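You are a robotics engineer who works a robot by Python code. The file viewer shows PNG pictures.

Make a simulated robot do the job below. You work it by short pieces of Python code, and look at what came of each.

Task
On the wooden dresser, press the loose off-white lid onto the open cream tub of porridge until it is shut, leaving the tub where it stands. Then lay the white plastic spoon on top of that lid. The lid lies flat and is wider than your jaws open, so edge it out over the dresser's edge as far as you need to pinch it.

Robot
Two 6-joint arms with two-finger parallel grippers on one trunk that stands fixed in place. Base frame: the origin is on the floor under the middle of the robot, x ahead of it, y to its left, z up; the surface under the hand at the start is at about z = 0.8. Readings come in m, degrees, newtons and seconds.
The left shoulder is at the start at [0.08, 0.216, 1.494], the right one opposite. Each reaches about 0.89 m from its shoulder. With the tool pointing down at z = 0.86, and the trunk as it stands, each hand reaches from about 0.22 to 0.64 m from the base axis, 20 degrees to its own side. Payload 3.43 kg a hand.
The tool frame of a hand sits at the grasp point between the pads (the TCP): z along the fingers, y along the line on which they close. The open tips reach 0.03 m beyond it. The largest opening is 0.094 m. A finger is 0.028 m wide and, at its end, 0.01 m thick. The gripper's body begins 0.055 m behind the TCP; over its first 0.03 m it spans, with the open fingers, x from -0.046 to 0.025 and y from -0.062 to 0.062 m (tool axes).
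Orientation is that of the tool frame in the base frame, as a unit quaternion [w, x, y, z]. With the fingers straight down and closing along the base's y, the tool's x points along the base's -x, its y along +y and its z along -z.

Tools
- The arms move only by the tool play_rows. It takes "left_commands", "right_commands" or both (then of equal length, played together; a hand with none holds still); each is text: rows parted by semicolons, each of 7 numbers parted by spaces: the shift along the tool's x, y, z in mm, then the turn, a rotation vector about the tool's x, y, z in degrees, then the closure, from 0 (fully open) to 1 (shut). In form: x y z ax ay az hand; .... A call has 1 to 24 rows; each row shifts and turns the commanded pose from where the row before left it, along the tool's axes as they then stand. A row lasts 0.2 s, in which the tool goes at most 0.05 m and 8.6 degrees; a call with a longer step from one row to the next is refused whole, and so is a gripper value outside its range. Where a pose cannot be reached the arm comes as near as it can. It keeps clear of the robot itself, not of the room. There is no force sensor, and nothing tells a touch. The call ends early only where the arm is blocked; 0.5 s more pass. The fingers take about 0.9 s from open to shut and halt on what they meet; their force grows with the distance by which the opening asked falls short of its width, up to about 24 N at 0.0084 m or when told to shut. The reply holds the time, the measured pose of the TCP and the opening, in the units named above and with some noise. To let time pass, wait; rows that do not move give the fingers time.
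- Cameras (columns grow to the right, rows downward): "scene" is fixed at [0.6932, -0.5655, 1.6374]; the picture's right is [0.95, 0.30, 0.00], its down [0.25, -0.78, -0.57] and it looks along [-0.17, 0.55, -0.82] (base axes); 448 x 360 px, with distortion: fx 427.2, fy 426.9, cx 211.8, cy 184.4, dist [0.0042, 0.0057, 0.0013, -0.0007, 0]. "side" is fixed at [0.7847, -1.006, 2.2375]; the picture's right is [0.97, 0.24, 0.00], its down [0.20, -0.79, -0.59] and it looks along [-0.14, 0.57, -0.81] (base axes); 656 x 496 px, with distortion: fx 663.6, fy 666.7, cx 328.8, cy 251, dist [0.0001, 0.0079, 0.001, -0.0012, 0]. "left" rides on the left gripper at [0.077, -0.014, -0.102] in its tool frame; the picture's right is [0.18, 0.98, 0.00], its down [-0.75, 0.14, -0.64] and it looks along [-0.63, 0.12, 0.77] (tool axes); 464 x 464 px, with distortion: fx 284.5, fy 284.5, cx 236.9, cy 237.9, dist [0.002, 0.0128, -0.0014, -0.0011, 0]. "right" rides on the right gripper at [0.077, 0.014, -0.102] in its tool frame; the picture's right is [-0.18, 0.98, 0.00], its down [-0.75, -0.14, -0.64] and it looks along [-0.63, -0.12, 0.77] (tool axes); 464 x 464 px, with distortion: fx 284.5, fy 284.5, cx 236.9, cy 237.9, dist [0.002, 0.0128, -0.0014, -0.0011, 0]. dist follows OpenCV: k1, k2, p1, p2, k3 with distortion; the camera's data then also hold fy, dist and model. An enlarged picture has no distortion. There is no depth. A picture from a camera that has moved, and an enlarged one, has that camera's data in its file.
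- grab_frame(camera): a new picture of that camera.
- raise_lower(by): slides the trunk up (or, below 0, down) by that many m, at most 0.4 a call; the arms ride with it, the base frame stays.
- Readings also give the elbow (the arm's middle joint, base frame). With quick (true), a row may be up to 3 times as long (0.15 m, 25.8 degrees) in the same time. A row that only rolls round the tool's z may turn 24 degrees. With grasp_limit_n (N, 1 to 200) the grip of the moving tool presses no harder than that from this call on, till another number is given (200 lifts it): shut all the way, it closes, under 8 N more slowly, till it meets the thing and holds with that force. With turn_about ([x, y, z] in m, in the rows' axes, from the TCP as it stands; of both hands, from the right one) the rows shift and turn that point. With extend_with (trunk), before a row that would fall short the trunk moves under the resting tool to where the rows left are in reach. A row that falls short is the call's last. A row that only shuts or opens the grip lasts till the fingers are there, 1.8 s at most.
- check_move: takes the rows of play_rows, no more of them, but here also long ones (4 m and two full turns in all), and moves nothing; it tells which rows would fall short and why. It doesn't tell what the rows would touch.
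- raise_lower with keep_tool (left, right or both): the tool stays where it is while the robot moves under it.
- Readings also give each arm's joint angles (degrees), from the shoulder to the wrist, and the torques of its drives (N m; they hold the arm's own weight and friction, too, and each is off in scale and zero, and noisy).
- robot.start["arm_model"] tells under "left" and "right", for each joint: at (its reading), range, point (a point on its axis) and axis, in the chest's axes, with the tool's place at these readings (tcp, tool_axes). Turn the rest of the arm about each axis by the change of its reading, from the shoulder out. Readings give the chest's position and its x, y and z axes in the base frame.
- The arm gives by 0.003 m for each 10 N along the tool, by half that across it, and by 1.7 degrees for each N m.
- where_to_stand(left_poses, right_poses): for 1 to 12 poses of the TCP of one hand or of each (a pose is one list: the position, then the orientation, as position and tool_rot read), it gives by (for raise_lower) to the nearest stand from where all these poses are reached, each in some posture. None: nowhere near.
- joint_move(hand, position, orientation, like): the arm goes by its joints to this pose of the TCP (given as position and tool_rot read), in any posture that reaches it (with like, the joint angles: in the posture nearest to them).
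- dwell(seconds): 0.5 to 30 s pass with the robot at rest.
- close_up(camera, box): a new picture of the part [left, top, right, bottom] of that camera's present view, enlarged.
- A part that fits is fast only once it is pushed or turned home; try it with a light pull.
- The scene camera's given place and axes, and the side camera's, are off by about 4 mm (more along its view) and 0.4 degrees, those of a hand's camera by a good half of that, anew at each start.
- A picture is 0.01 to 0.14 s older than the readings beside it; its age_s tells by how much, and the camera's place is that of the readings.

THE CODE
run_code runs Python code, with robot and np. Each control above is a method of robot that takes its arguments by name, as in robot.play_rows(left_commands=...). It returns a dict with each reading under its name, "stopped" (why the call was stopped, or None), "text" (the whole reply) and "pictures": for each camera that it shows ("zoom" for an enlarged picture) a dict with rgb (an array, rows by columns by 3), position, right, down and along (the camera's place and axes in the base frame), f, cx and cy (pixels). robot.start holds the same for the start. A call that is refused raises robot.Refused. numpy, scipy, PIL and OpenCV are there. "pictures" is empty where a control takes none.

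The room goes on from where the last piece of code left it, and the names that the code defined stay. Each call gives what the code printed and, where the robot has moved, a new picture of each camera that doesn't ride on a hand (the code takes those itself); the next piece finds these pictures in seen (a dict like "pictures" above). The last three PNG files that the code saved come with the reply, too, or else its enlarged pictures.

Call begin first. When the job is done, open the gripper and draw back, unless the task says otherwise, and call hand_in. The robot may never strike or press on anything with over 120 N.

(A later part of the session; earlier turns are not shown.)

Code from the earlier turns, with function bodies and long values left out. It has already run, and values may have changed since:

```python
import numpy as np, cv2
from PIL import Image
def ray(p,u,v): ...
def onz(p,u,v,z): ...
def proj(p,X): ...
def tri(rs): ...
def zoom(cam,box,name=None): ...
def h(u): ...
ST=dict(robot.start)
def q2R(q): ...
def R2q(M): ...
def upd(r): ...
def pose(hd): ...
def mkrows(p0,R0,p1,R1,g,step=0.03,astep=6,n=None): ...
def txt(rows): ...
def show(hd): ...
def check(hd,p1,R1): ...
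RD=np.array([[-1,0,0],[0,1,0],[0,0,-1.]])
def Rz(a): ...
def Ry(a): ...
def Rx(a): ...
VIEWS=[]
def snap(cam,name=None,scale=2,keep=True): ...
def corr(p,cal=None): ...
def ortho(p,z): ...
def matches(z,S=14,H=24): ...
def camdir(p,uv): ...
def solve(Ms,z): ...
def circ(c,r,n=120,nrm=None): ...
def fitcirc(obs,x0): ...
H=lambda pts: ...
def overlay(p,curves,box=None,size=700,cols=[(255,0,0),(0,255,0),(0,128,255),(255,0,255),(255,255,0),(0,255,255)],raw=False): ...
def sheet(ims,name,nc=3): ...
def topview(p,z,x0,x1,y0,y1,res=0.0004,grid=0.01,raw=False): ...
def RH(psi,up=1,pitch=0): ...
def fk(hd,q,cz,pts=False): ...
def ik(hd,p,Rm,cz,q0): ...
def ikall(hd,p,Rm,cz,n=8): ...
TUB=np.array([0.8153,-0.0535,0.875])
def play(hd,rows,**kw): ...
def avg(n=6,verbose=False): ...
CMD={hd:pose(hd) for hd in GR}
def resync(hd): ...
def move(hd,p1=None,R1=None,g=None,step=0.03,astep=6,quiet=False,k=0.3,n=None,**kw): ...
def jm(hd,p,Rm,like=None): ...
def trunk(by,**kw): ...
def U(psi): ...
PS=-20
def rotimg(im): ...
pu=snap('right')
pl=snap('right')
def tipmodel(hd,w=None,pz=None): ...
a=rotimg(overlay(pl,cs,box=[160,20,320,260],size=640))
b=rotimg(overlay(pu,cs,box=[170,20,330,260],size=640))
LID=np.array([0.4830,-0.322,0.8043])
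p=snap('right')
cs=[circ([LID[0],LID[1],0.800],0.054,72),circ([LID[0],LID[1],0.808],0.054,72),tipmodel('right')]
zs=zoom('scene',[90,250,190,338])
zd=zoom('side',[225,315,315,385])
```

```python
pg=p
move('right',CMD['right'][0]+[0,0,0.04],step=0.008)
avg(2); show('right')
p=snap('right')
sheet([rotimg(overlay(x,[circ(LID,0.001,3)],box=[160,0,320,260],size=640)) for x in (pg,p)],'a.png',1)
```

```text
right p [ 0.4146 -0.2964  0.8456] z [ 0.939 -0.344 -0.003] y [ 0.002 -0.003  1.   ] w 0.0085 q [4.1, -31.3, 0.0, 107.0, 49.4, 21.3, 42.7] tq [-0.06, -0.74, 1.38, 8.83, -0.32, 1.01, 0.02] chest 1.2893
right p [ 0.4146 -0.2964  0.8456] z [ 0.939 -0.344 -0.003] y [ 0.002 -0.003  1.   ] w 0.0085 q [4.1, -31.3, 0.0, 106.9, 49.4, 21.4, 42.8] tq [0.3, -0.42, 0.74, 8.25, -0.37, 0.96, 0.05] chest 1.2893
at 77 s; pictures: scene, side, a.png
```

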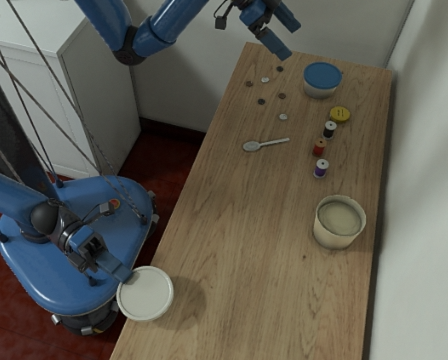

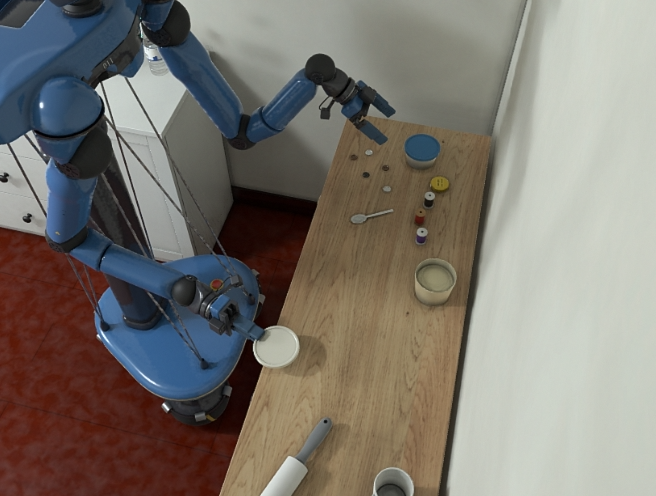

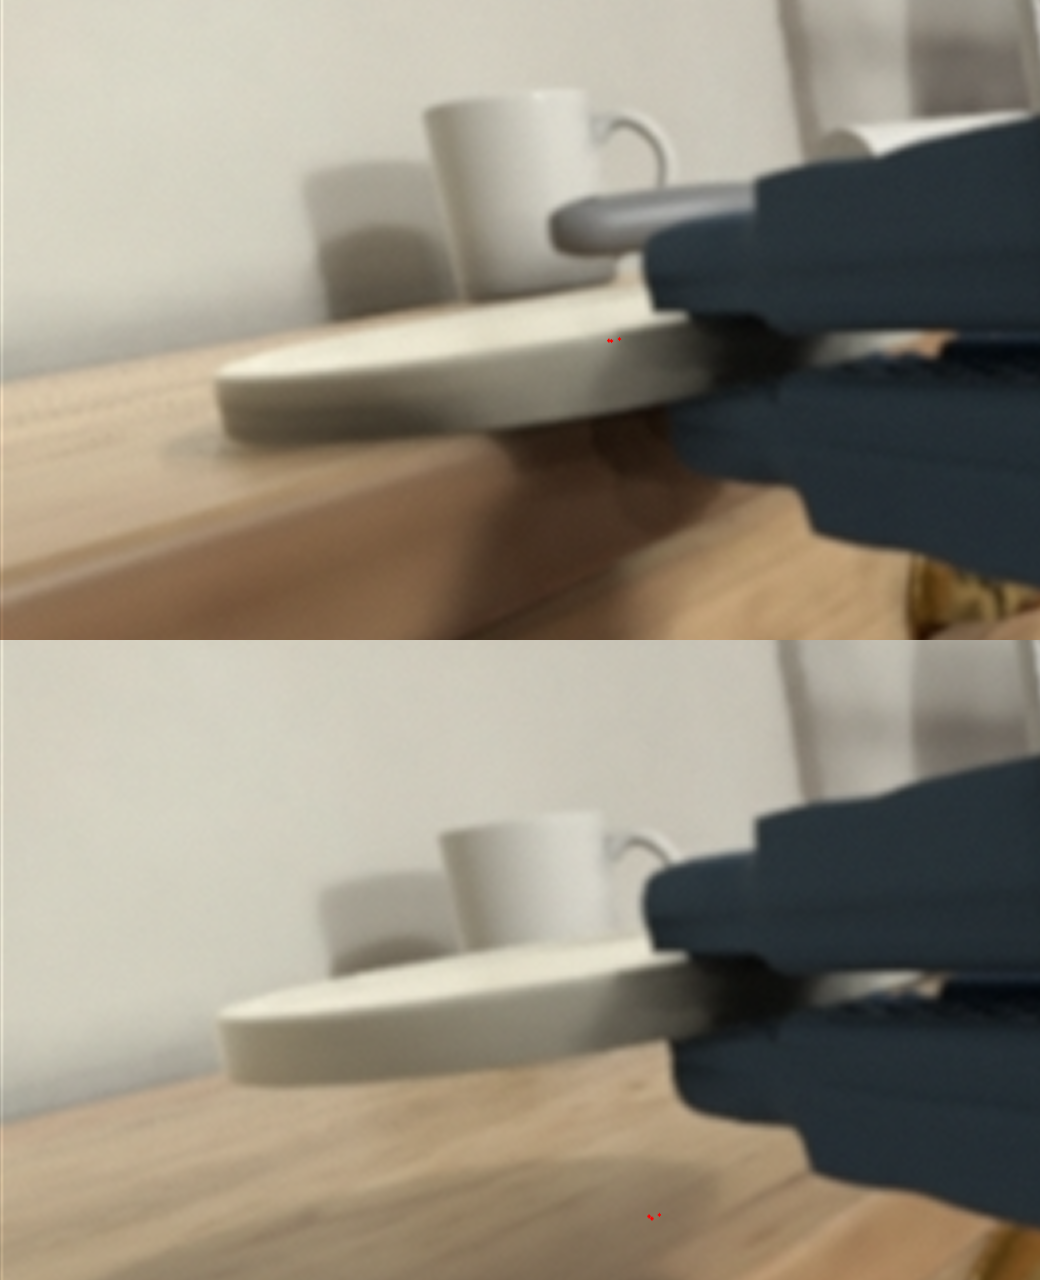

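```python
OFF=0.0738
move('right',[0.42,-0.297,0.92],RH(-22),step=0.015)
for p_,ps in [([0.55,-0.20,0.93],-18),([0.65,-0.10,0.93],-12),(TUB-U(-10)*(OFF+0.012)+[0,0,0.04],-10)]:
    t=check('right',p_,RH(ps)); 
    if not t.startswith('every'): print(t); break
    move('right',p_,RH(ps),step=0.018)
avg(2); show('right')
p=snap('right')
Image.fromarray(rotimg(overlay(p,[circ(TUB,0.051,72)],box=[100,0,320,260],size=800))).save('a.png')
zs=zoom('scene',[290,165,390,260],'b.png'); zs['cam']='scene'; zd=zoom('side',[385,235,480,315],'c.png'); zd['cam']='side'
```

```text
right p [ 0.4185 -0.299   0.9199] z [ 0.927 -0.375  0.   ] y [0.    0.002 1.   ] w 0.0085 q [2.1, -33.2, 0.0, 121.7, 85.9, 19.9, 4.3] tq [1.05, -0.54, 0.72, 8.75, -0.5, 0.16, 0.09] chest 1.2893
right p [ 0.5493 -0.2013  0.9298] z [ 0.952 -0.306  0.005] y [-0.003  0.007  1.   ] w 0.0084 q [-15.8, -11.2, 0.0, 108.4, 100.2, 34.3, -12.7] tq [0.3, 4.37, 1.05, 8.77, -0.7, -0.23, 0.01] chest 1.2893
right p [ 0.6502 -0.0995  0.929 ] z [ 0.978 -0.208  0.003] y [-0.003  0.003  1.   ] w 0.0084 q [-23.3, 7.2, 0.0, 88.6, 97.8, 35.7, -9.8] tq [0.78, 8.78, 1.11, 9.16, -0.77, -0.05, 0.02] chest 1.2893
right p [ 0.7291 -0.0368  0.9149] z [ 0.984 -0.177 -0.002] y [ 0.002 -0.     1.   ] w 0.0084 q [-25.6, 24.3, 0.0, 61.6, 84.4, 36.0, 6.9] tq [0.56, 12.54, 0.99, 8.51, -0.71, 0.26, 0.06] chest 1.2893
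right p [ 0.7296 -0.0368  0.9153] z [ 0.984 -0.177 -0.002] y [ 0.002 -0.     1.   ] w 0.0084 q [-25.6, 24.3, 0.0, 61.7, 84.5, 36.0, 6.8] tq [0.06, 12.63, 1.14, 8.49, -0.84, 0.32, 0.06] chest 1.2893
at 86 s; pictures: scene, side, a.png, b.png, c.png
```

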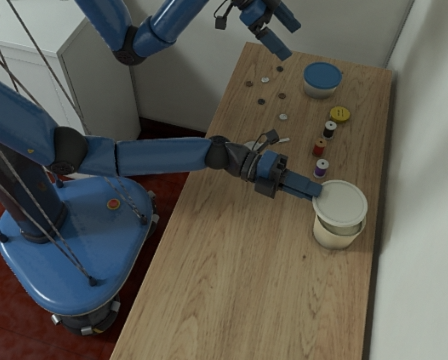

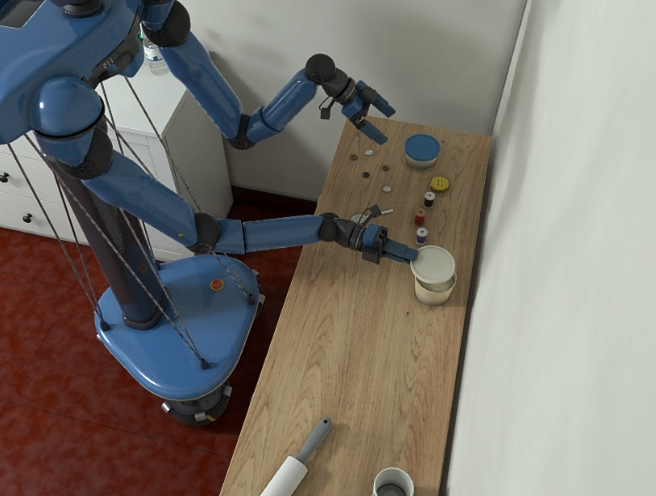

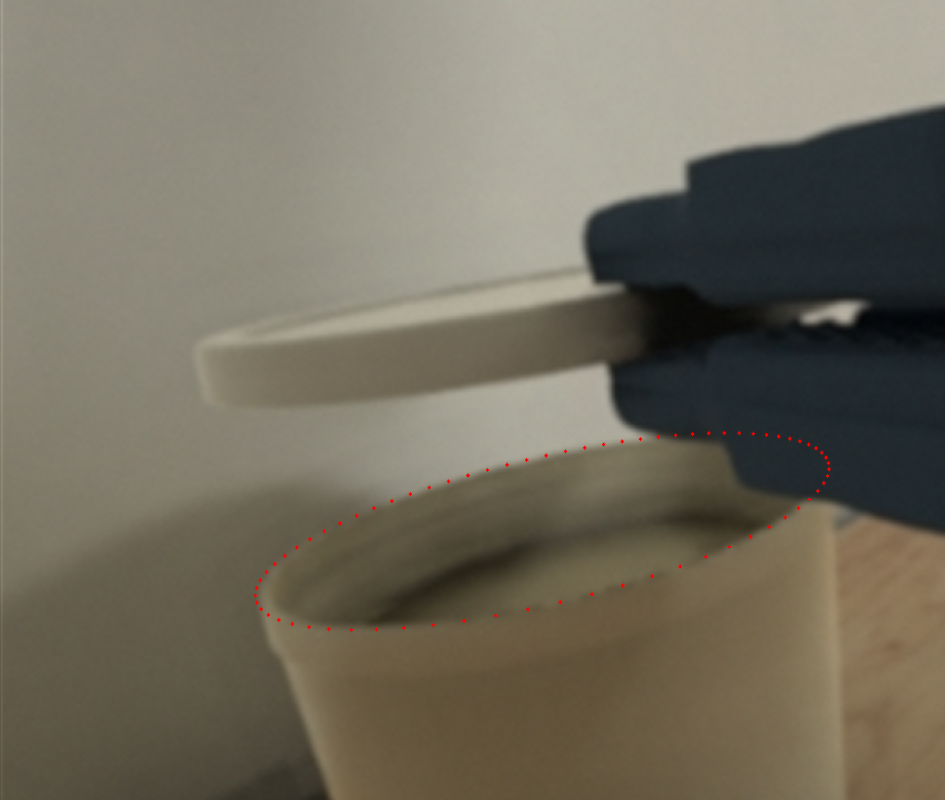

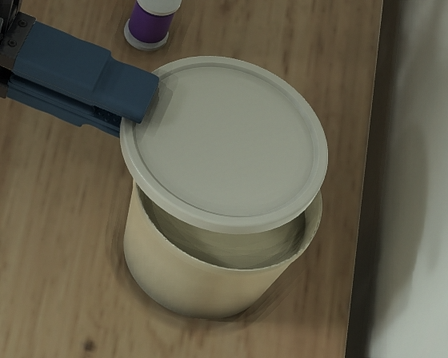

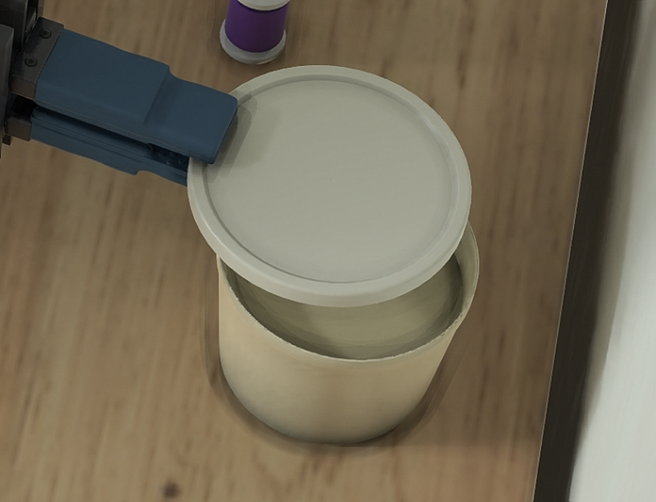

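```python
def lidmodel(c,nrm=None):
    n=np.array([0,0,1.]) if nrm is None else np.array(nrm)/np.linalg.norm(nrm)
    return [circ(c+n*0.0042,0.054,60,n),circ(c-n*0.0042,0.054,60,n)]
def look(extra=[],name='a.png'):
    global p,zs,zd
    p=snap('right')
    zs=zoom('scene',[295,175,385,255]); zs['cam']='scene'; zd=zoom('side',[392,243,478,313]); zd['cam']='side'
    cs=[circ(TUB,0.051,60)]+extra
    a=rotimg(overlay(p,cs,box=[130,0,330,260],size=540))
    sheet([a,rotimg(overlay(p,[circ(TUB,0.0001,1)],box=[130,0,330,260],size=540)),overlay(zs,cs,box=[0,0,448,358],size=700),overlay(zd,cs,box=[0,0,656,496],size=700)],name,2)
move('right',TUB-U(-10)*(OFF+0.009)+[0,0,0.018],RH(-10),step=0.006)
move('right',TUB-U(-10)*(OFF+0.009)+[0,0,0.008],RH(-10),step=0.004)
avg(2); show('right'); print(fk('right',ST['right_joint angles'],ST['chest position'][2])[0],CMD['right'][0])
P,Rm=pose('right'); look(lidmodel(P+Rm[:,2]*OFF))
```

```text
right p [ 0.7343 -0.0377  0.8929] z [ 0.984 -0.177 -0.002] y [ 0.002 -0.     1.   ] w 0.0084 q [-25.4, 26.1, 0.0, 54.8, 77.4, 36.7, 15.5] tq [0.43, 12.5, 1.05, 8.75, -0.71, 0.41, 0.0] chest 1.2893
right p [ 0.7323 -0.0389  0.8819] z [ 0.985 -0.17  -0.001] y [0.001 0.001 1.   ] w 0.0084 q [-25.1, 26.5, 0.0, 52.3, 74.3, 36.4, 19.2] tq [0.38, 12.91, 1.27, 8.34, -0.7, 0.49, -0.02] chest 1.2893
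right p [ 0.7323 -0.0387  0.8821] z [ 0.986 -0.168  0.001] y [-0.001  0.001  1.   ] w 0.0084 q [-25.1, 26.4, 0.0, 52.4, 74.4, 36.4, 19.1] tq [0.51, 12.64, 0.84, 8.23, -0.82, 0.58, 0.06] chest 1.2893
[ 0.73315118 -0.03890198  0.88365058] [ 0.73332054 -0.03905535  0.88267   ]
at 89 s; pictures: scene, side, a.png
```

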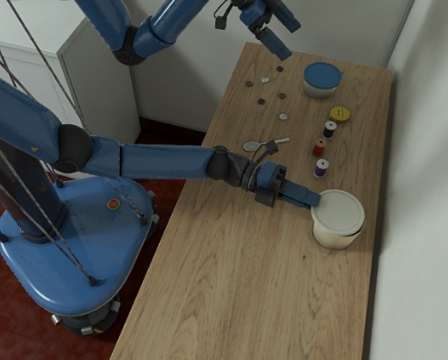

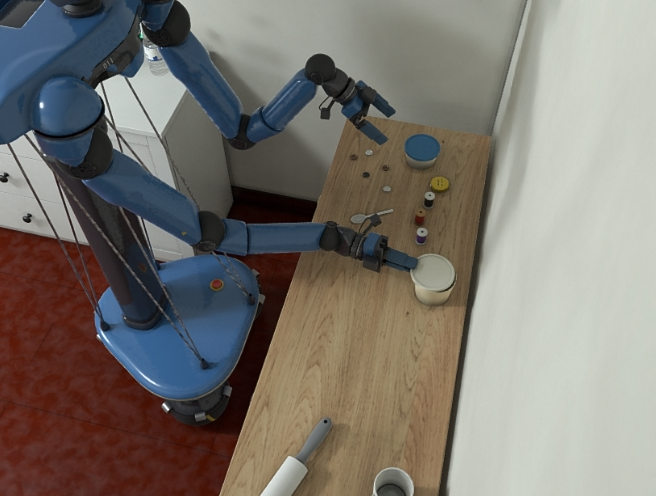

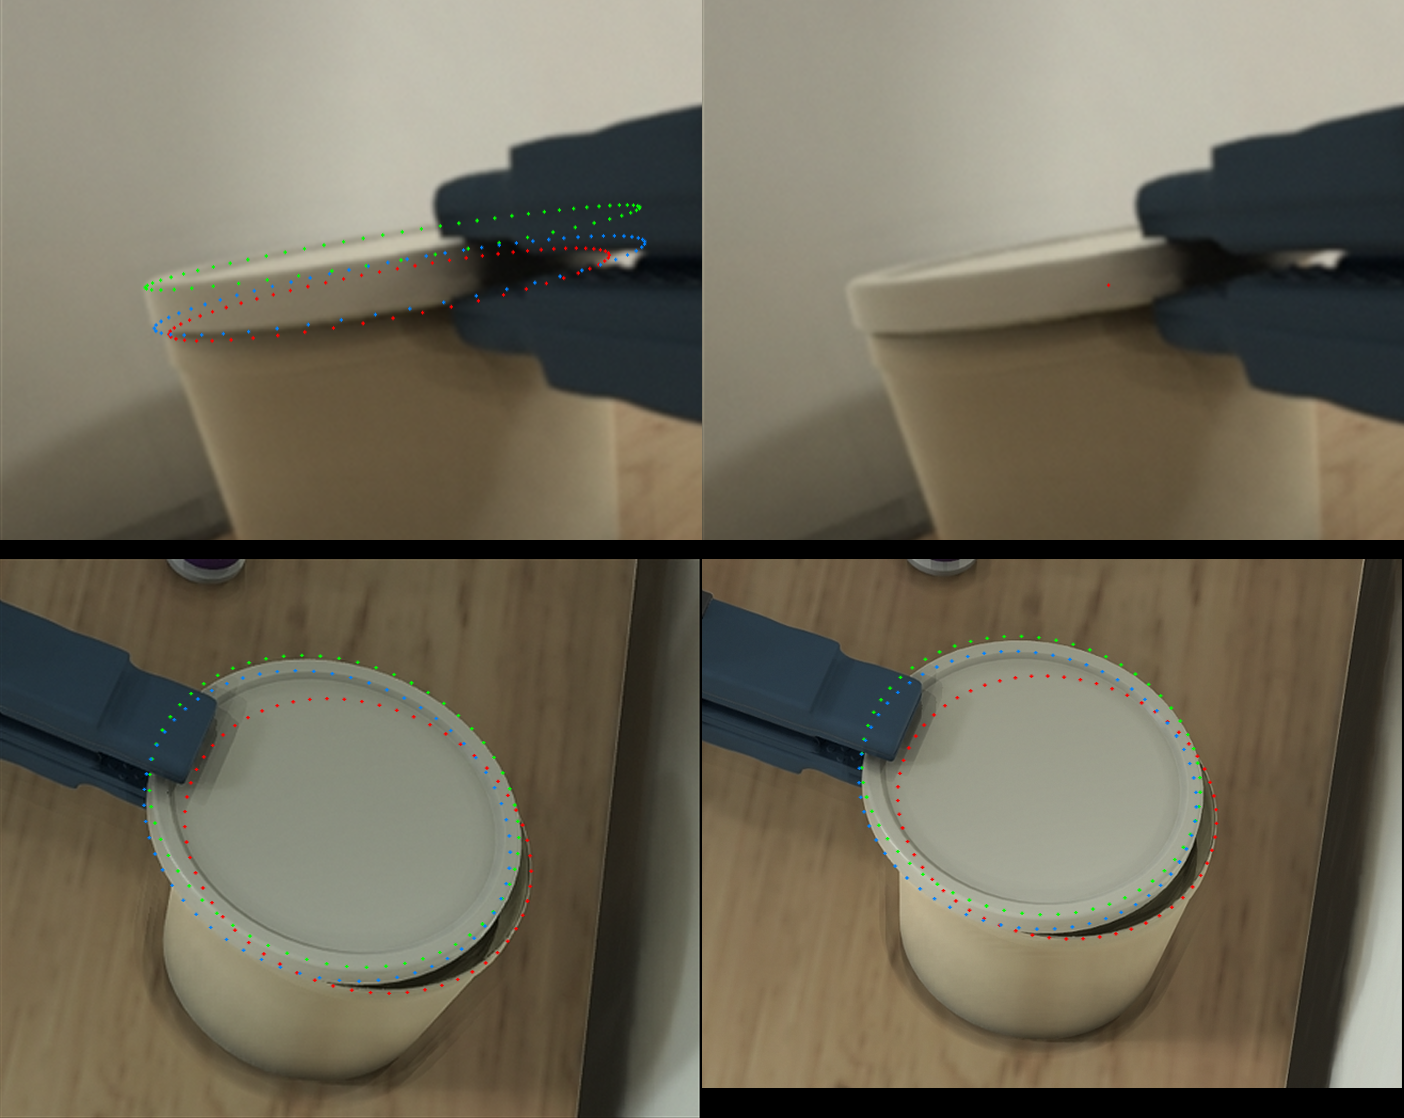

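```python
move('right',TUB-U(-10)*(OFF+0.0075)+[0,-0.0003,0.0052],RH(-10),step=0.002)
for g in (0.90,0.86,0.82,0.78,0.74,0.70):
    move('right',g=g,n=1,k=0,quiet=True); print(g,ST['right_gripper_width'])
avg(1); show('right')
look()
```

```text
right p [ 0.7359 -0.0397  0.8809] z [ 0.986 -0.168  0.001] y [-0.001  0.001  1.   ] w 0.0084 q [-24.9, 26.9, 0.0, 51.1, 73.3, 36.4, 20.5] tq [0.43, 12.86, 1.18, 8.5, -0.67, 0.44, 0.09] chest 1.2893
0.9 0.0093
0.86 0.0135
0.82 0.0166
0.78 0.0204
0.74 0.0248
0.7 0.0284
right p [ 0.736  -0.04    0.8814] z [ 0.986 -0.168 -0.003] y [0.003 0.001 1.   ] w 0.0284 q [-24.9, 26.9, 0.0, 51.4, 73.7, 36.3, 20.0] tq [0.22, 12.96, 0.82, 8.19, -0.78, 0.55, 0.0] chest 1.2893
at 94 s; pictures: scene, side, a.png
```

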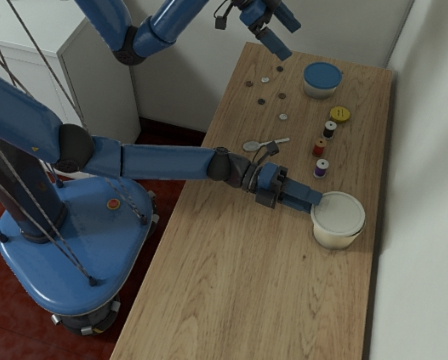

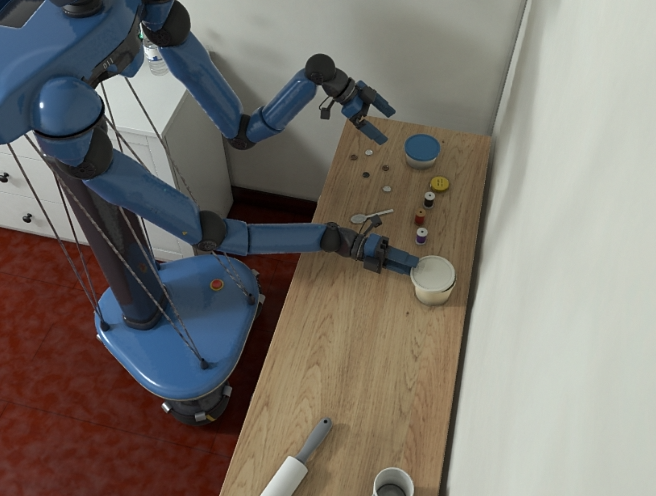

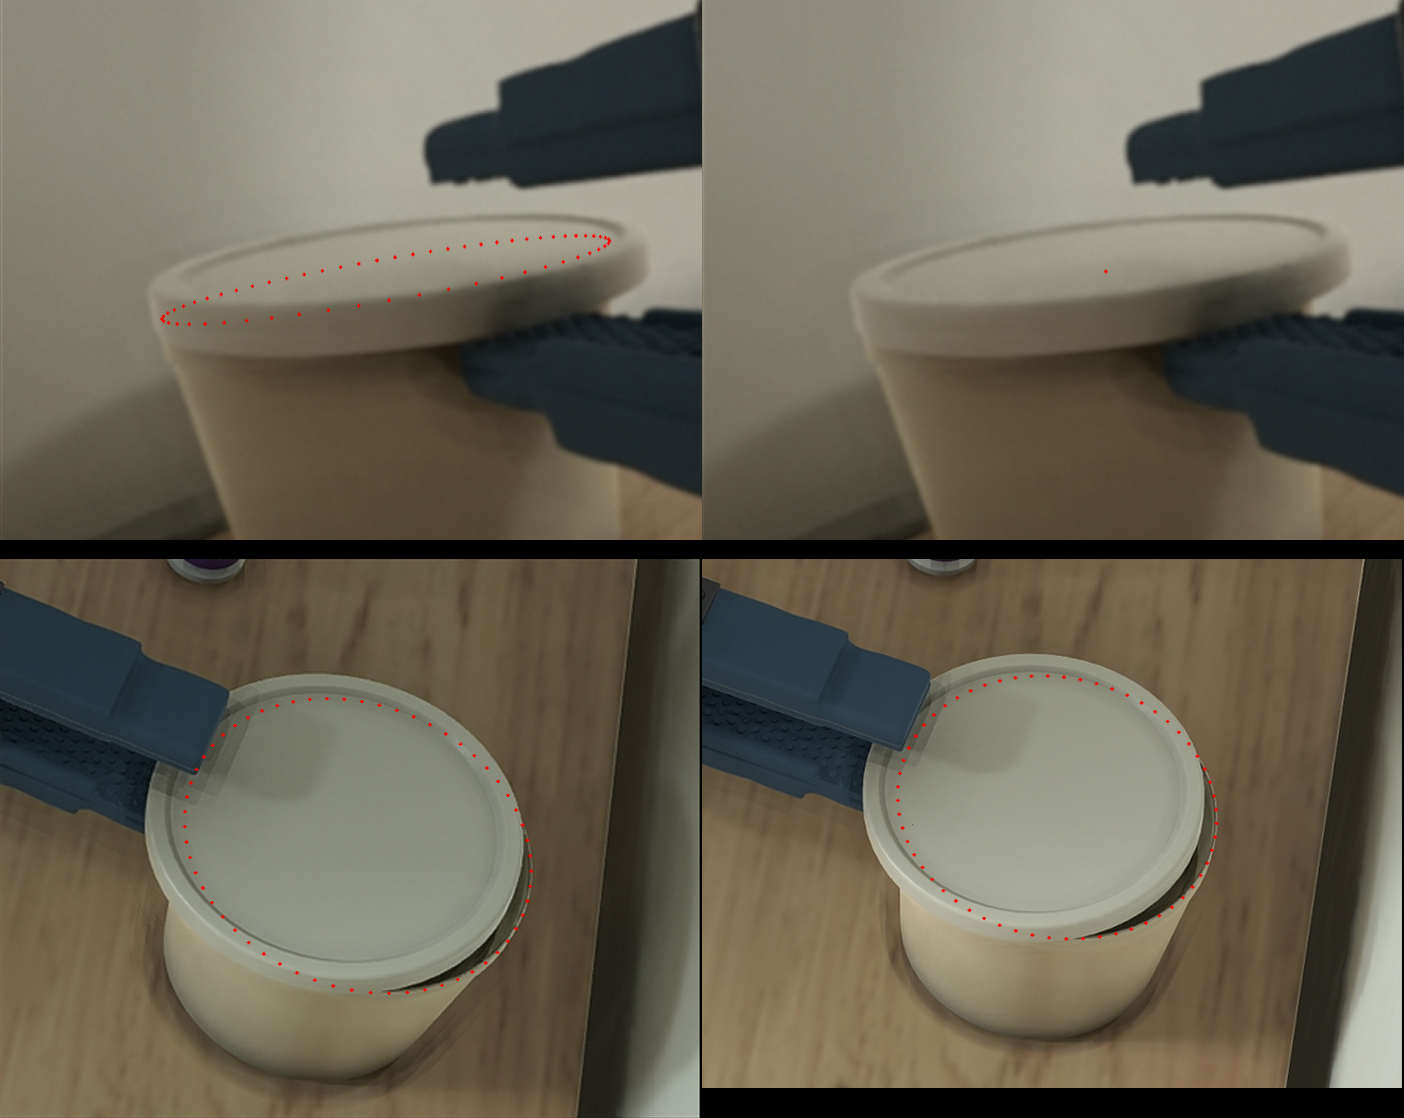

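```python
move('right',g=0.62,n=2,k=0)
move('right',TUB-U(-10)*(OFF+0.032)+[0,0,0.004],RH(-10),step=0.005)
move('right',g=1.0,n=3,k=0)
move('right',TUB-U(-10)*(0.029+0.054+0.016)+[0,0,-0.001],RH(-10),step=0.004)
avg(1); show('right')
look(lidmodel(TUB-U(-10)*0.008+[0,0,0.003],[-0.1,0.017,1]))
```

```text
right p [ 0.7355 -0.04    0.8797] z [ 0.986 -0.168 -0.003] y [0.003 0.001 1.   ] w 0.0355 q [-24.9, 26.7, 0.0, 51.6, 73.7, 36.3, 19.9] tq [0.11, 13.18, 1.27, 8.14, -0.79, 0.6, 0.02] chest 1.2893
right p [ 0.7116 -0.0351  0.8777] z [ 0.984 -0.179 -0.004] y [ 0.004 -0.     1.   ] w 0.0355 q [-26.9, 22.9, 0.0, 57.4, 77.7, 38.2, 15.7] tq [0.02, 12.31, 0.82, 8.09, -0.95, 0.51, 0.05] chest 1.2893
right p [ 0.712  -0.0349  0.8778] z [ 0.984 -0.179 -0.004] y [ 0.004 -0.     1.   ] w 0.0 q [-26.9, 23.0, 0.0, 57.3, 77.7, 38.2, 15.6] tq [0.4, 12.08, 1.38, 8.28, -0.88, 0.48, 0.03] chest 1.2893
right p [ 0.7165 -0.0359  0.8736] z [ 0.984 -0.179 -0.004] y [ 0.004 -0.     1.   ] w 0.0 q [-26.4, 24.1, 0.0, 54.6, 75.5, 38.1, 18.3] tq [0.27, 12.44, 1.04, 8.38, -0.68, 0.43, 0.02] chest 1.2893
right p [ 0.7167 -0.0359  0.8731] z [ 0.984 -0.179 -0.004] y [ 0.004 -0.     1.   ] w 0.0 q [-26.4, 24.2, 0.0, 54.4, 75.3, 38.1, 18.5] tq [0.33, 12.66, 1.0, 8.25, -0.82, 0.59, 0.04] chest 1.2893
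at 99 s; pictures: scene, side, a.png
```

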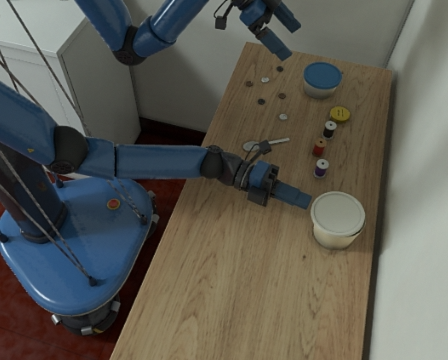

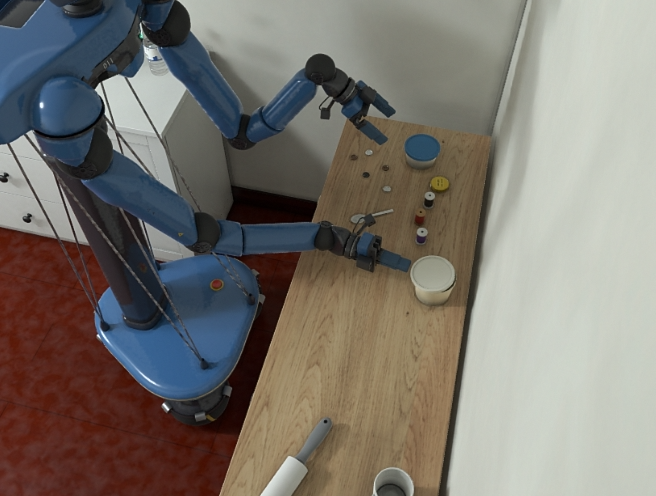

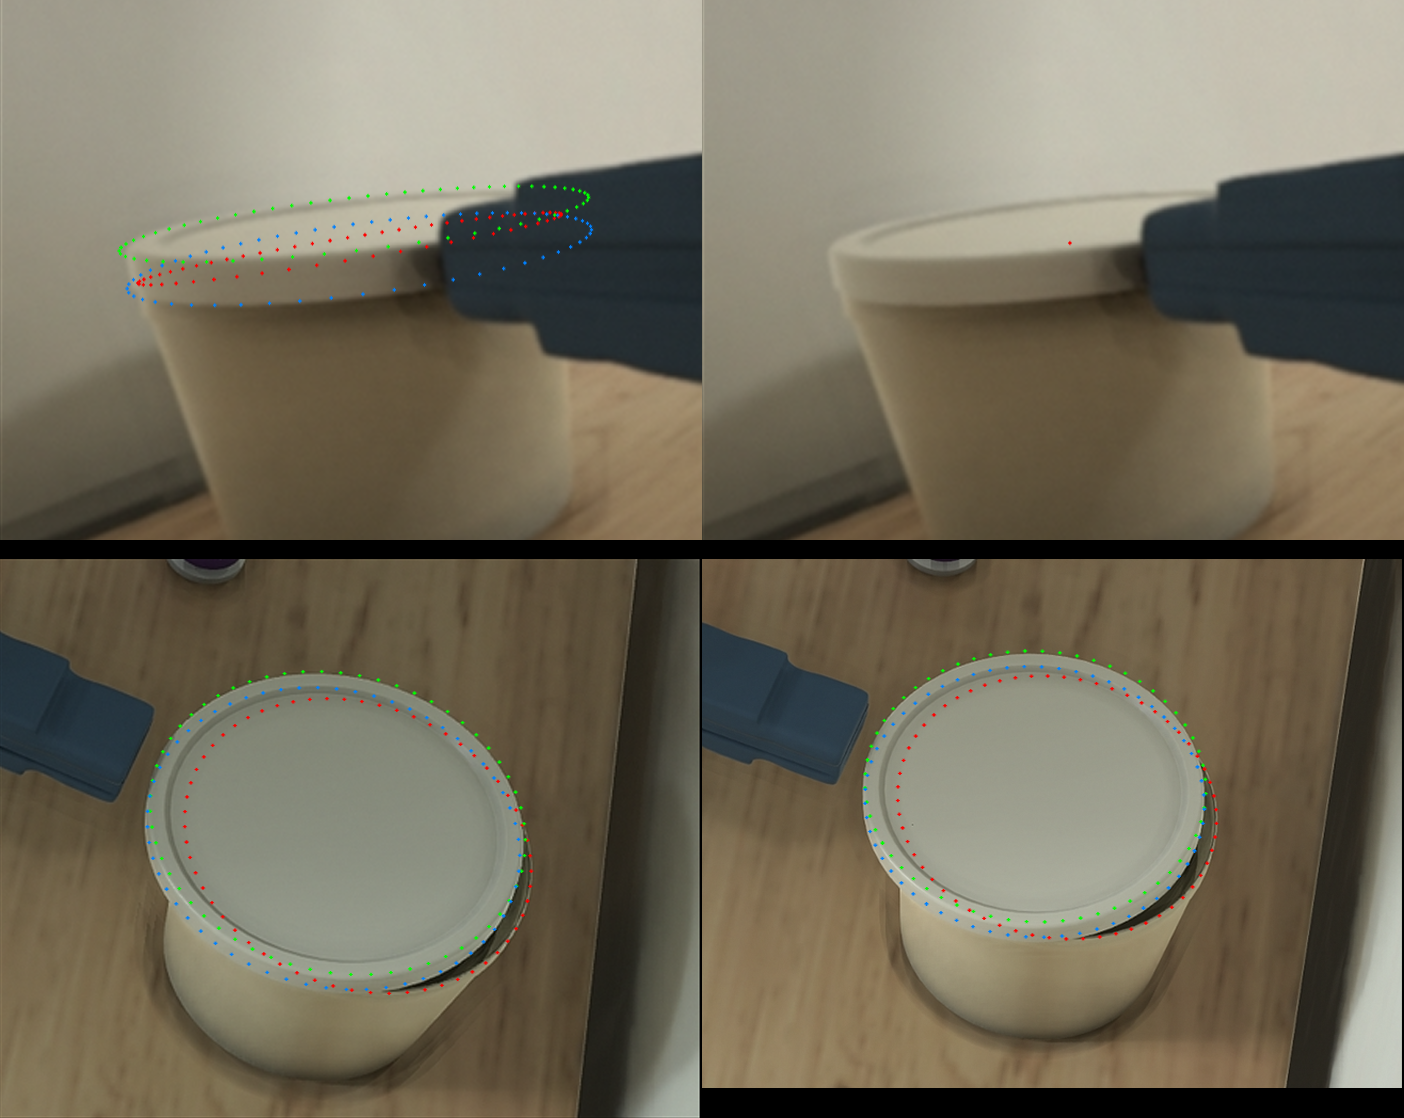

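```python
move('right',TUB-U(-10)*(0.029+0.054+0.002)+[0,0,-0.001],RH(-10),step=0.0012)
avg(1); show('right')
look(lidmodel(TUB+[0,0,-0.002]))
```

```text
right p [ 0.7307 -0.0376  0.8742] z [ 0.986 -0.168  0.005] y [-0.005 -0.003  1.   ] w 0.0 q [-25.4, 26.8, 0.0, 50.0, 71.8, 37.4, 22.5] tq [0.83, 13.41, 1.29, 7.9, -0.83, 0.54, 0.06] chest 1.2893
right p [ 0.7307 -0.0376  0.8742] z [ 0.985 -0.17   0.005] y [-0.005 -0.005  1.   ] w 0.0 q [-25.4, 26.8, 0.0, 50.0, 71.8, 37.4, 22.5] tq [0.5, 12.65, 1.43, 8.02, -0.8, 0.62, 0.02] chest 1.2893
at 102 s; pictures: scene, side, a.png
```

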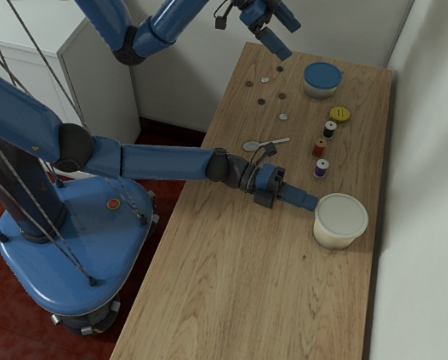

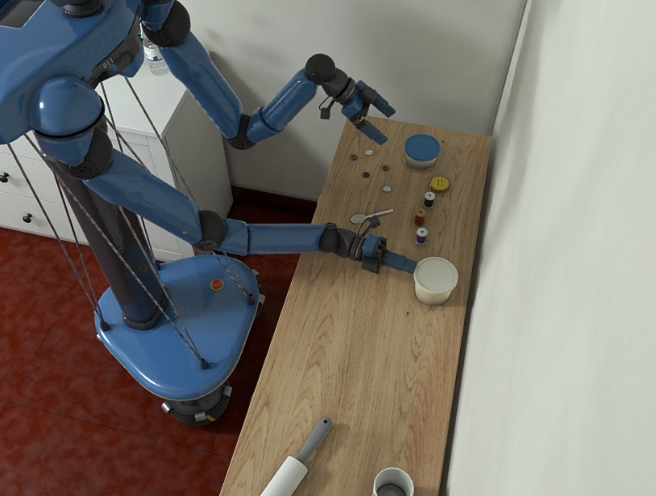

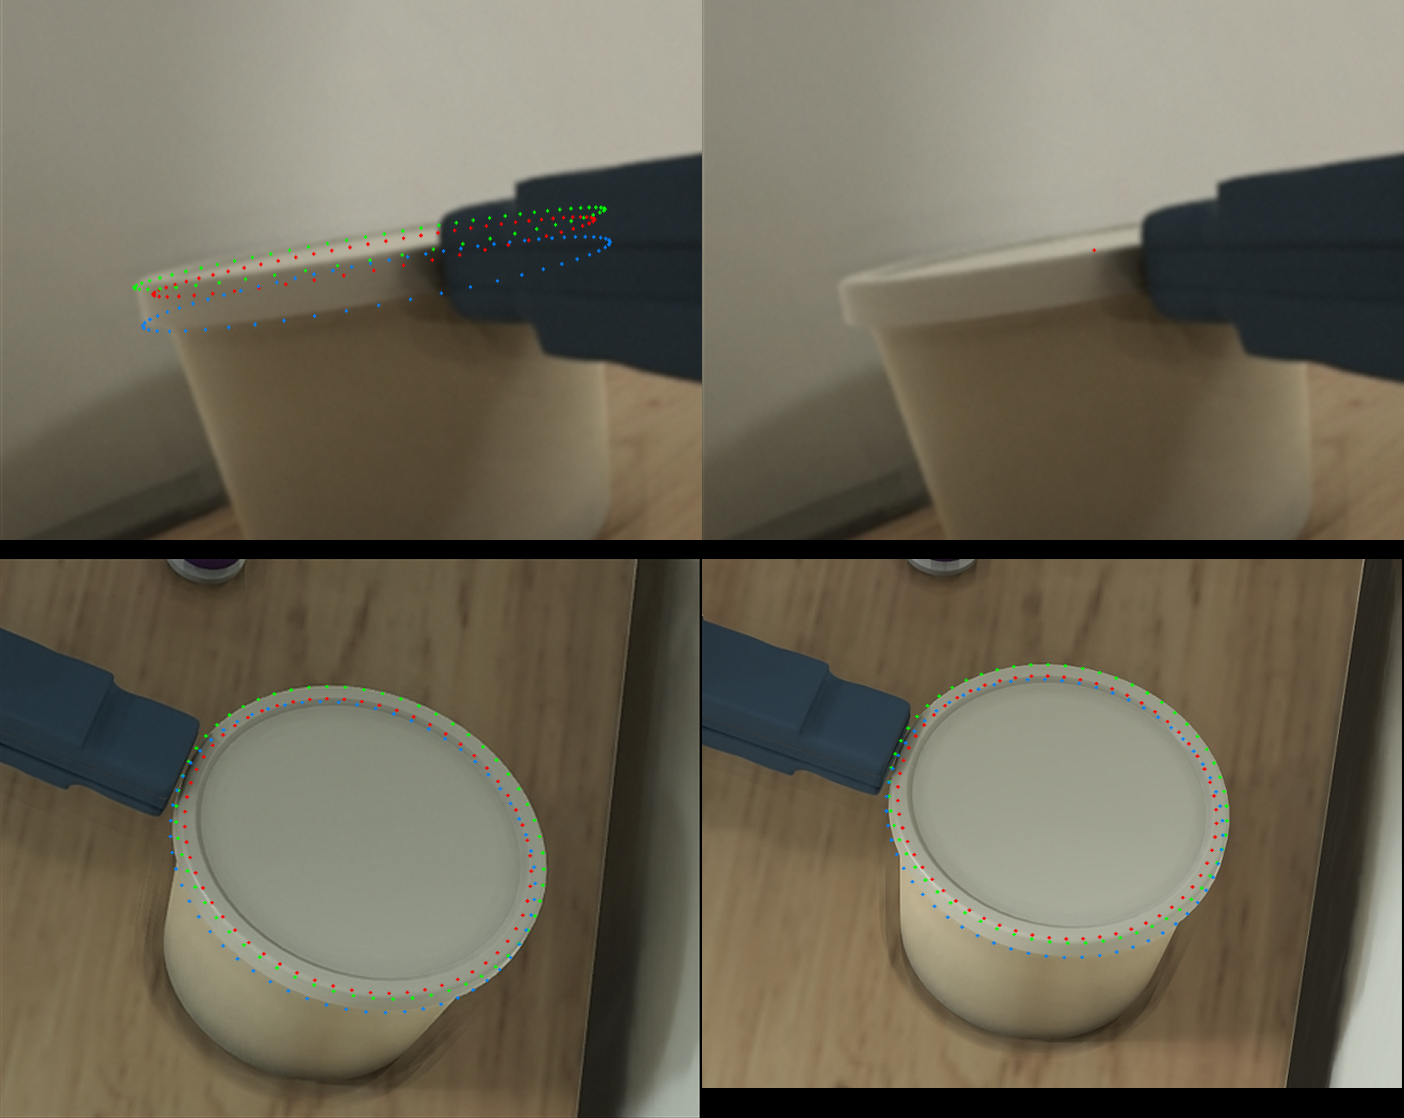

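```python
move('right',TUB-U(-10)*(0.029+0.054+0.03)+[0,0,-0.001],RH(-10),step=0.006)
def refs():
    a=zoom('scene',[302,188,377,254]); a['cam']='scene'; b=zoom('side',[392,243,478,313]); b['cam']='side'
    return a,b
REF0=refs(); PRE=snap('right'); PREZ=zoom('right',[180,10,320,200]); PREZ['cam']='right'; PREPOSE=pose('right')
Image.fromarray(rotimg(cv2.resize(PREZ['rgb'],None,fx=2,fy=2,interpolation=cv2.INTER_CUBIC))).save('a.png')
AZ=12.4
def pressR(a): return Rz(AZ)@Ry(-a)@RD
def presspose(a,z,xy=TUB[:2]):
    Rm=pressR(a); return np.r_[xy,z]-Rm@np.array([0.012,0,0.029])
for cz in (1.289,1.25,1.21):
  for a in (25,30,35,40):
    for z in (0.865,0.92):
      q,e=ik('right',presspose(a,z),pressR(a),cz,[-12,40,0,70,0,-80,0]); print(cz,a,z,q.round(0),round(e,1),fk('right',q,cz,True)[2][3].round(2))
```

```text
right p [ 0.7054 -0.0326  0.8736] z [ 0.986 -0.169  0.002] y [-0.002 -0.004  1.   ] w 0.0 q [-27.2, 21.8, 0.0, 58.0, 76.6, 38.3, 16.9] tq [0.39, 11.93, 0.89, 7.84, -0.98, 0.53, 0.03] chest 1.2893
1.289 25 0.865 [-12.  66.   0.  12.  -0. -52.   0.] 9.7 [ 0.42 -0.14  1.18]
1.289 25 0.92 [-12.  68.   0.  20.  -0. -63.   0.] 0.0 [ 0.42 -0.14  1.19]
1.289 30 0.865 [-12.  61.   0.  22.  -0. -53.   0.] 0.0 [ 0.41 -0.14  1.15]
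1.289 30 0.92 [-12.  58.   0.  39.  -0. -67.   0.] 0.0 [ 0.4  -0.15  1.13]
1.289 35 0.865 [-12.  53.   0.  37.  -0. -55.   0.] 0.0 [ 0.38 -0.15  1.1 ]
1.289 35 0.92 [-12.  52.   0.  48.  -0. -65.   0.] 0.0 [ 0.38 -0.15  1.1 ]
1.289 40 0.865 [-12.  48.   0.  45.  -0. -53.   0.] 0.0 [ 0.37 -0.15  1.07]
1.289 40 0.92 [-12.  48.   0.  55.  -0. -63.   0.] 0.0 [ 0.37 -0.15  1.07]
1.25 25 0.865 [-12.  70.   0.  12.  -0. -57.   0.] 1.7 [ 0.42 -0.14  1.16]
1.25 25 0.92 [-12.  66.   0.  31.  -0. -72.   0.] 0.0 [ 0.42 -0.14  1.14]
1.25 30 0.865 [-12.  58.   0.  35.  -0. -64.   0.] 0.0 [ 0.4  -0.15  1.09]
1.25 30 0.92 [-12.  59.   0.  44.  -0. -73.   0.] 0.0 [ 0.4  -0.14  1.09]
1.25 35 0.865 [-12.  52.   0.  45.  -0. -63.   0.] 0.0 [ 0.38 -0.15  1.06]
1.25 35 0.92 [-12.  54.   0.  53.  -0. -71.   0.] 0.0 [ 0.39 -0.15  1.07]
1.25 40 0.865 [-12.  48.   0.  52.  -0. -60.   0.] 0.0 [ 0.37 -0.15  1.03]
1.25 40 0.92 [-12.  49.   0.  59.  -0. -68.   0.] 0.0 [ 0.37 -0.15  1.04]
1.21 25 0.865 [-12.  66.   0.  28.  -0. -69.   0.] 0.0 [ 0.42 -0.14  1.1 ]
1.21 25 0.92 [-12.  67.   0.  36.  -0. -78.   0.] 0.0 [ 0.42 -0.14  1.1 ]
1.21 30 0.865 [-12.  58.   0.  42.  -0. -71.   0.] 0.0 [ 0.4  -0.14  1.05]
1.21 30 0.92 [-12.  60.   0.  48.  -0. -78.   0.] 0.0 [ 0.41 -0.14  1.06]
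1.21 35 0.865 [-12.  53.   0.  51.  -0. -69.   0.] 0.0 [ 0.38 -0.15  1.02]
1.21 35 0.92 [-12.  56.   0.  56.  -0. -77.   0.] 0.0 [ 0.39 -0.15  1.04]
1.21 40 0.865 [-12.  49.   0.  57.  -0. -66.   0.] 0.0 [ 0.37 -0.15  1.  ]
1.21 40 0.92 [-12.  51.   0.  62.  -0. -74.   0.] 0.0 [ 0.38 -0.15  1.01]
at 104 s; pictures: scene, side, a.png
```

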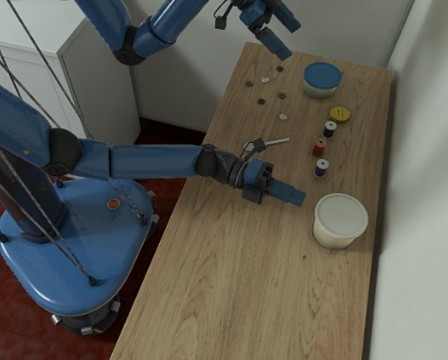

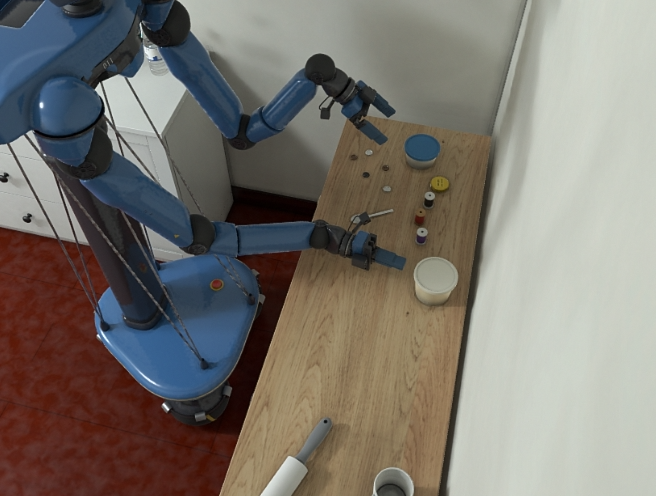

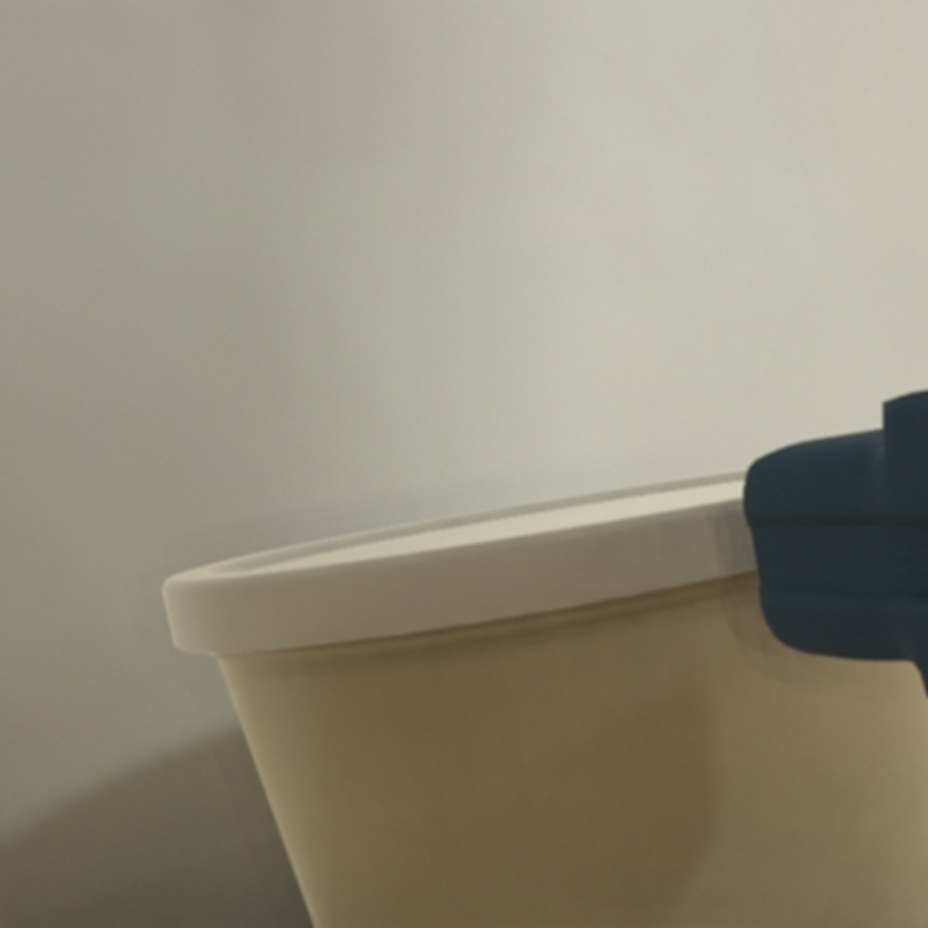

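```python
move('right',[0.68,-0.05,1.06],RH(-10),step=0.03)
pt=np.array([0.72,-0.075,1.06])
q1,e=ik('right',pt,pressR(30),1.289,[-12,40,0,70,0,-80,0]); q0=np.array(ST['right_joint angles']); print(q1,e)
for s in np.linspace(0,1,7):
    T,RR=fk('right',q0+(q1-q0)*s,1.289); print(round(s,2),T.round(3),(T+RR[:,2]*0.03).round(3),(T+RR@[0.077,0.014,-0.102]).round(3))
```

```text
right p [ 0.6826 -0.0483  1.061 ] z [ 0.986 -0.169  0.002] y [-0.002 -0.004  1.   ] w 0.0 q [-26.8, 17.8, 0.0, 98.4, 120.5, 43.9, -39.2] tq [0.34, 10.73, 1.41, 7.96, -0.9, -0.65, 0.07] chest 1.2893
[-1.23700597e+01  4.57249218e+01  0.00000000e+00  8.40350389e+01
  2.28296991e-02 -9.97681510e+01 -1.82647842e-02] 2.18351145366215e-12
0.0 [ 0.681 -0.049  1.063] [ 0.71  -0.054  1.063] [0.593 0.044 1.077]
0.17 [ 0.695 -0.012  1.168] [ 0.723 -0.01   1.18 ] [0.599 0.061 1.125]
0.33 [0.693 0.047 1.216] [0.716 0.059 1.231] [0.599 0.078 1.134]
0.5 [0.699 0.093 1.201] [0.719 0.113 1.21 ] [0.606 0.072 1.115]
0.67 [0.718 0.091 1.145] [0.738 0.113 1.141] [0.615 0.034 1.091]
0.83 [0.733 0.027 1.087] [0.752 0.043 1.07 ] [ 0.617 -0.027  1.086]
1.0 [ 0.72  -0.075  1.06 ] [ 0.735 -0.072  1.034] [ 0.602 -0.087  1.11 ]
at 106 s; pictures: scene, side
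```

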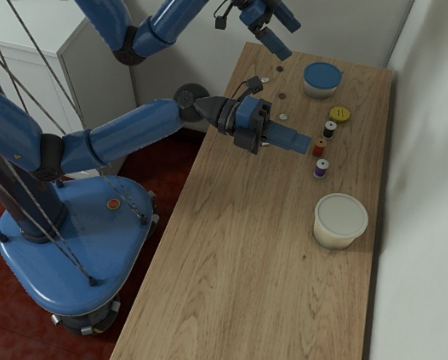

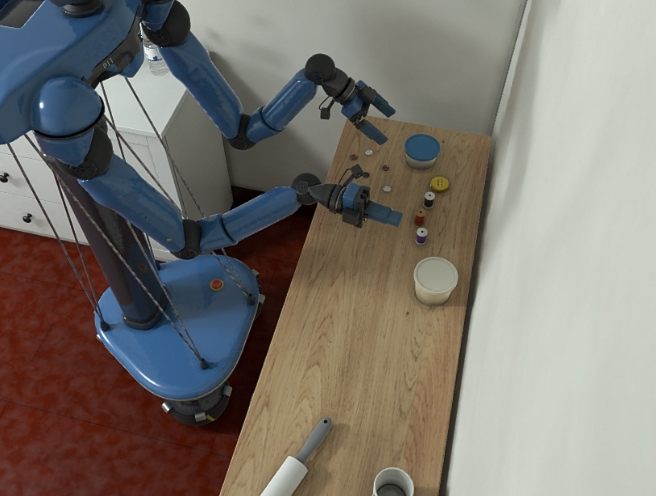

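```python
qm=np.array([-10,25,0,82,0,-12,0.]); Tm,Rmid=fk('right',qm,1.289)
ok=True
for a,b in ((q0,qm),(qm,q1)):
  for s in np.linspace(0,1,6):
    T,RR=fk('right',a+(b-a)*s,1.289); print(round(s,2),T.round(3),(T+RR[:,2]*0.03).round(3)); ok&=(T[2]>0.99 and T[1]<0.02 and T[0]<0.80)
print(ok)
if ok:
    jm('right',Tm,Rmid,qm); jm('right',pt,pressR(30),q1)
    trunk(-0.07)
```

```text
0.0 [ 0.681 -0.049  1.063] [ 0.71  -0.054  1.063]
0.2 [ 0.693 -0.07   1.117] [ 0.721 -0.075  1.125]
0.4 [ 0.703 -0.064  1.145] [ 0.73  -0.065  1.159]
0.6 [ 0.72  -0.052  1.139] [ 0.747 -0.048  1.153]
0.8 [ 0.747 -0.056  1.103] [ 0.775 -0.049  1.113]
1.0 [ 0.774 -0.093  1.052] [ 0.804 -0.088  1.055]
0.0 [ 0.774 -0.093  1.052] [ 0.804 -0.088  1.055]
0.2 [ 0.788 -0.084  1.045] [ 0.818 -0.079  1.04 ]
0.4 [ 0.789 -0.078  1.04 ] [ 0.817 -0.073  1.029]
0.6 [ 0.777 -0.075  1.04 ] [ 0.802 -0.07   1.023]
0.8 [ 0.754 -0.073  1.046] [ 0.774 -0.069  1.024]
1.0 [ 0.72  -0.075  1.06 ] [ 0.735 -0.072  1.034]
True
None
right p [ 0.7749 -0.0937  1.0512] z [0.981 0.172 0.086] y [-0.172  0.985 -0.002] w 0.0 q [-10.1, 25.0, 0.0, 82.1, -0.9, -12.2, 0.7] tq [-0.34, 13.36, 0.98, 8.3, -0.09, 1.42, 0.11] chest 1.2893
None
right p [ 0.7197 -0.0752  1.0591] z [ 0.492  0.105 -0.864] y [-0.21   0.978 -0.001] w 0.0 q [-12.4, 45.6, 0.0, 84.3, 0.0, -99.7, 0.1] tq [-0.24, 15.12, 0.77, 6.72, -0.03, 0.75, 0.06] chest 1.2893
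None
left p [0.6    0.2584 0.9857] z [ 0.765  0.001 -0.644] y [0.001 1.    0.003] w 0.0942 q [6.7, 17.9, 0.0, 125.5, 5.1, -93.7, -4.2] tq [-1.0, 13.14, -0.23, 4.67, 0.1, 0.9, 0.02] chest 1.22
right p [ 0.7214 -0.0744  0.9896] z [ 0.492  0.105 -0.864] y [-0.21   0.978 -0.001] w 0.0 q [-12.4, 45.5, 0.0, 84.3, 0.0, -99.6, 0.1] tq [0.17, 15.53, 1.12, 6.63, 0.02, 0.82, 0.01] chest 1.22
at 113 s; pictures: scene, side
```

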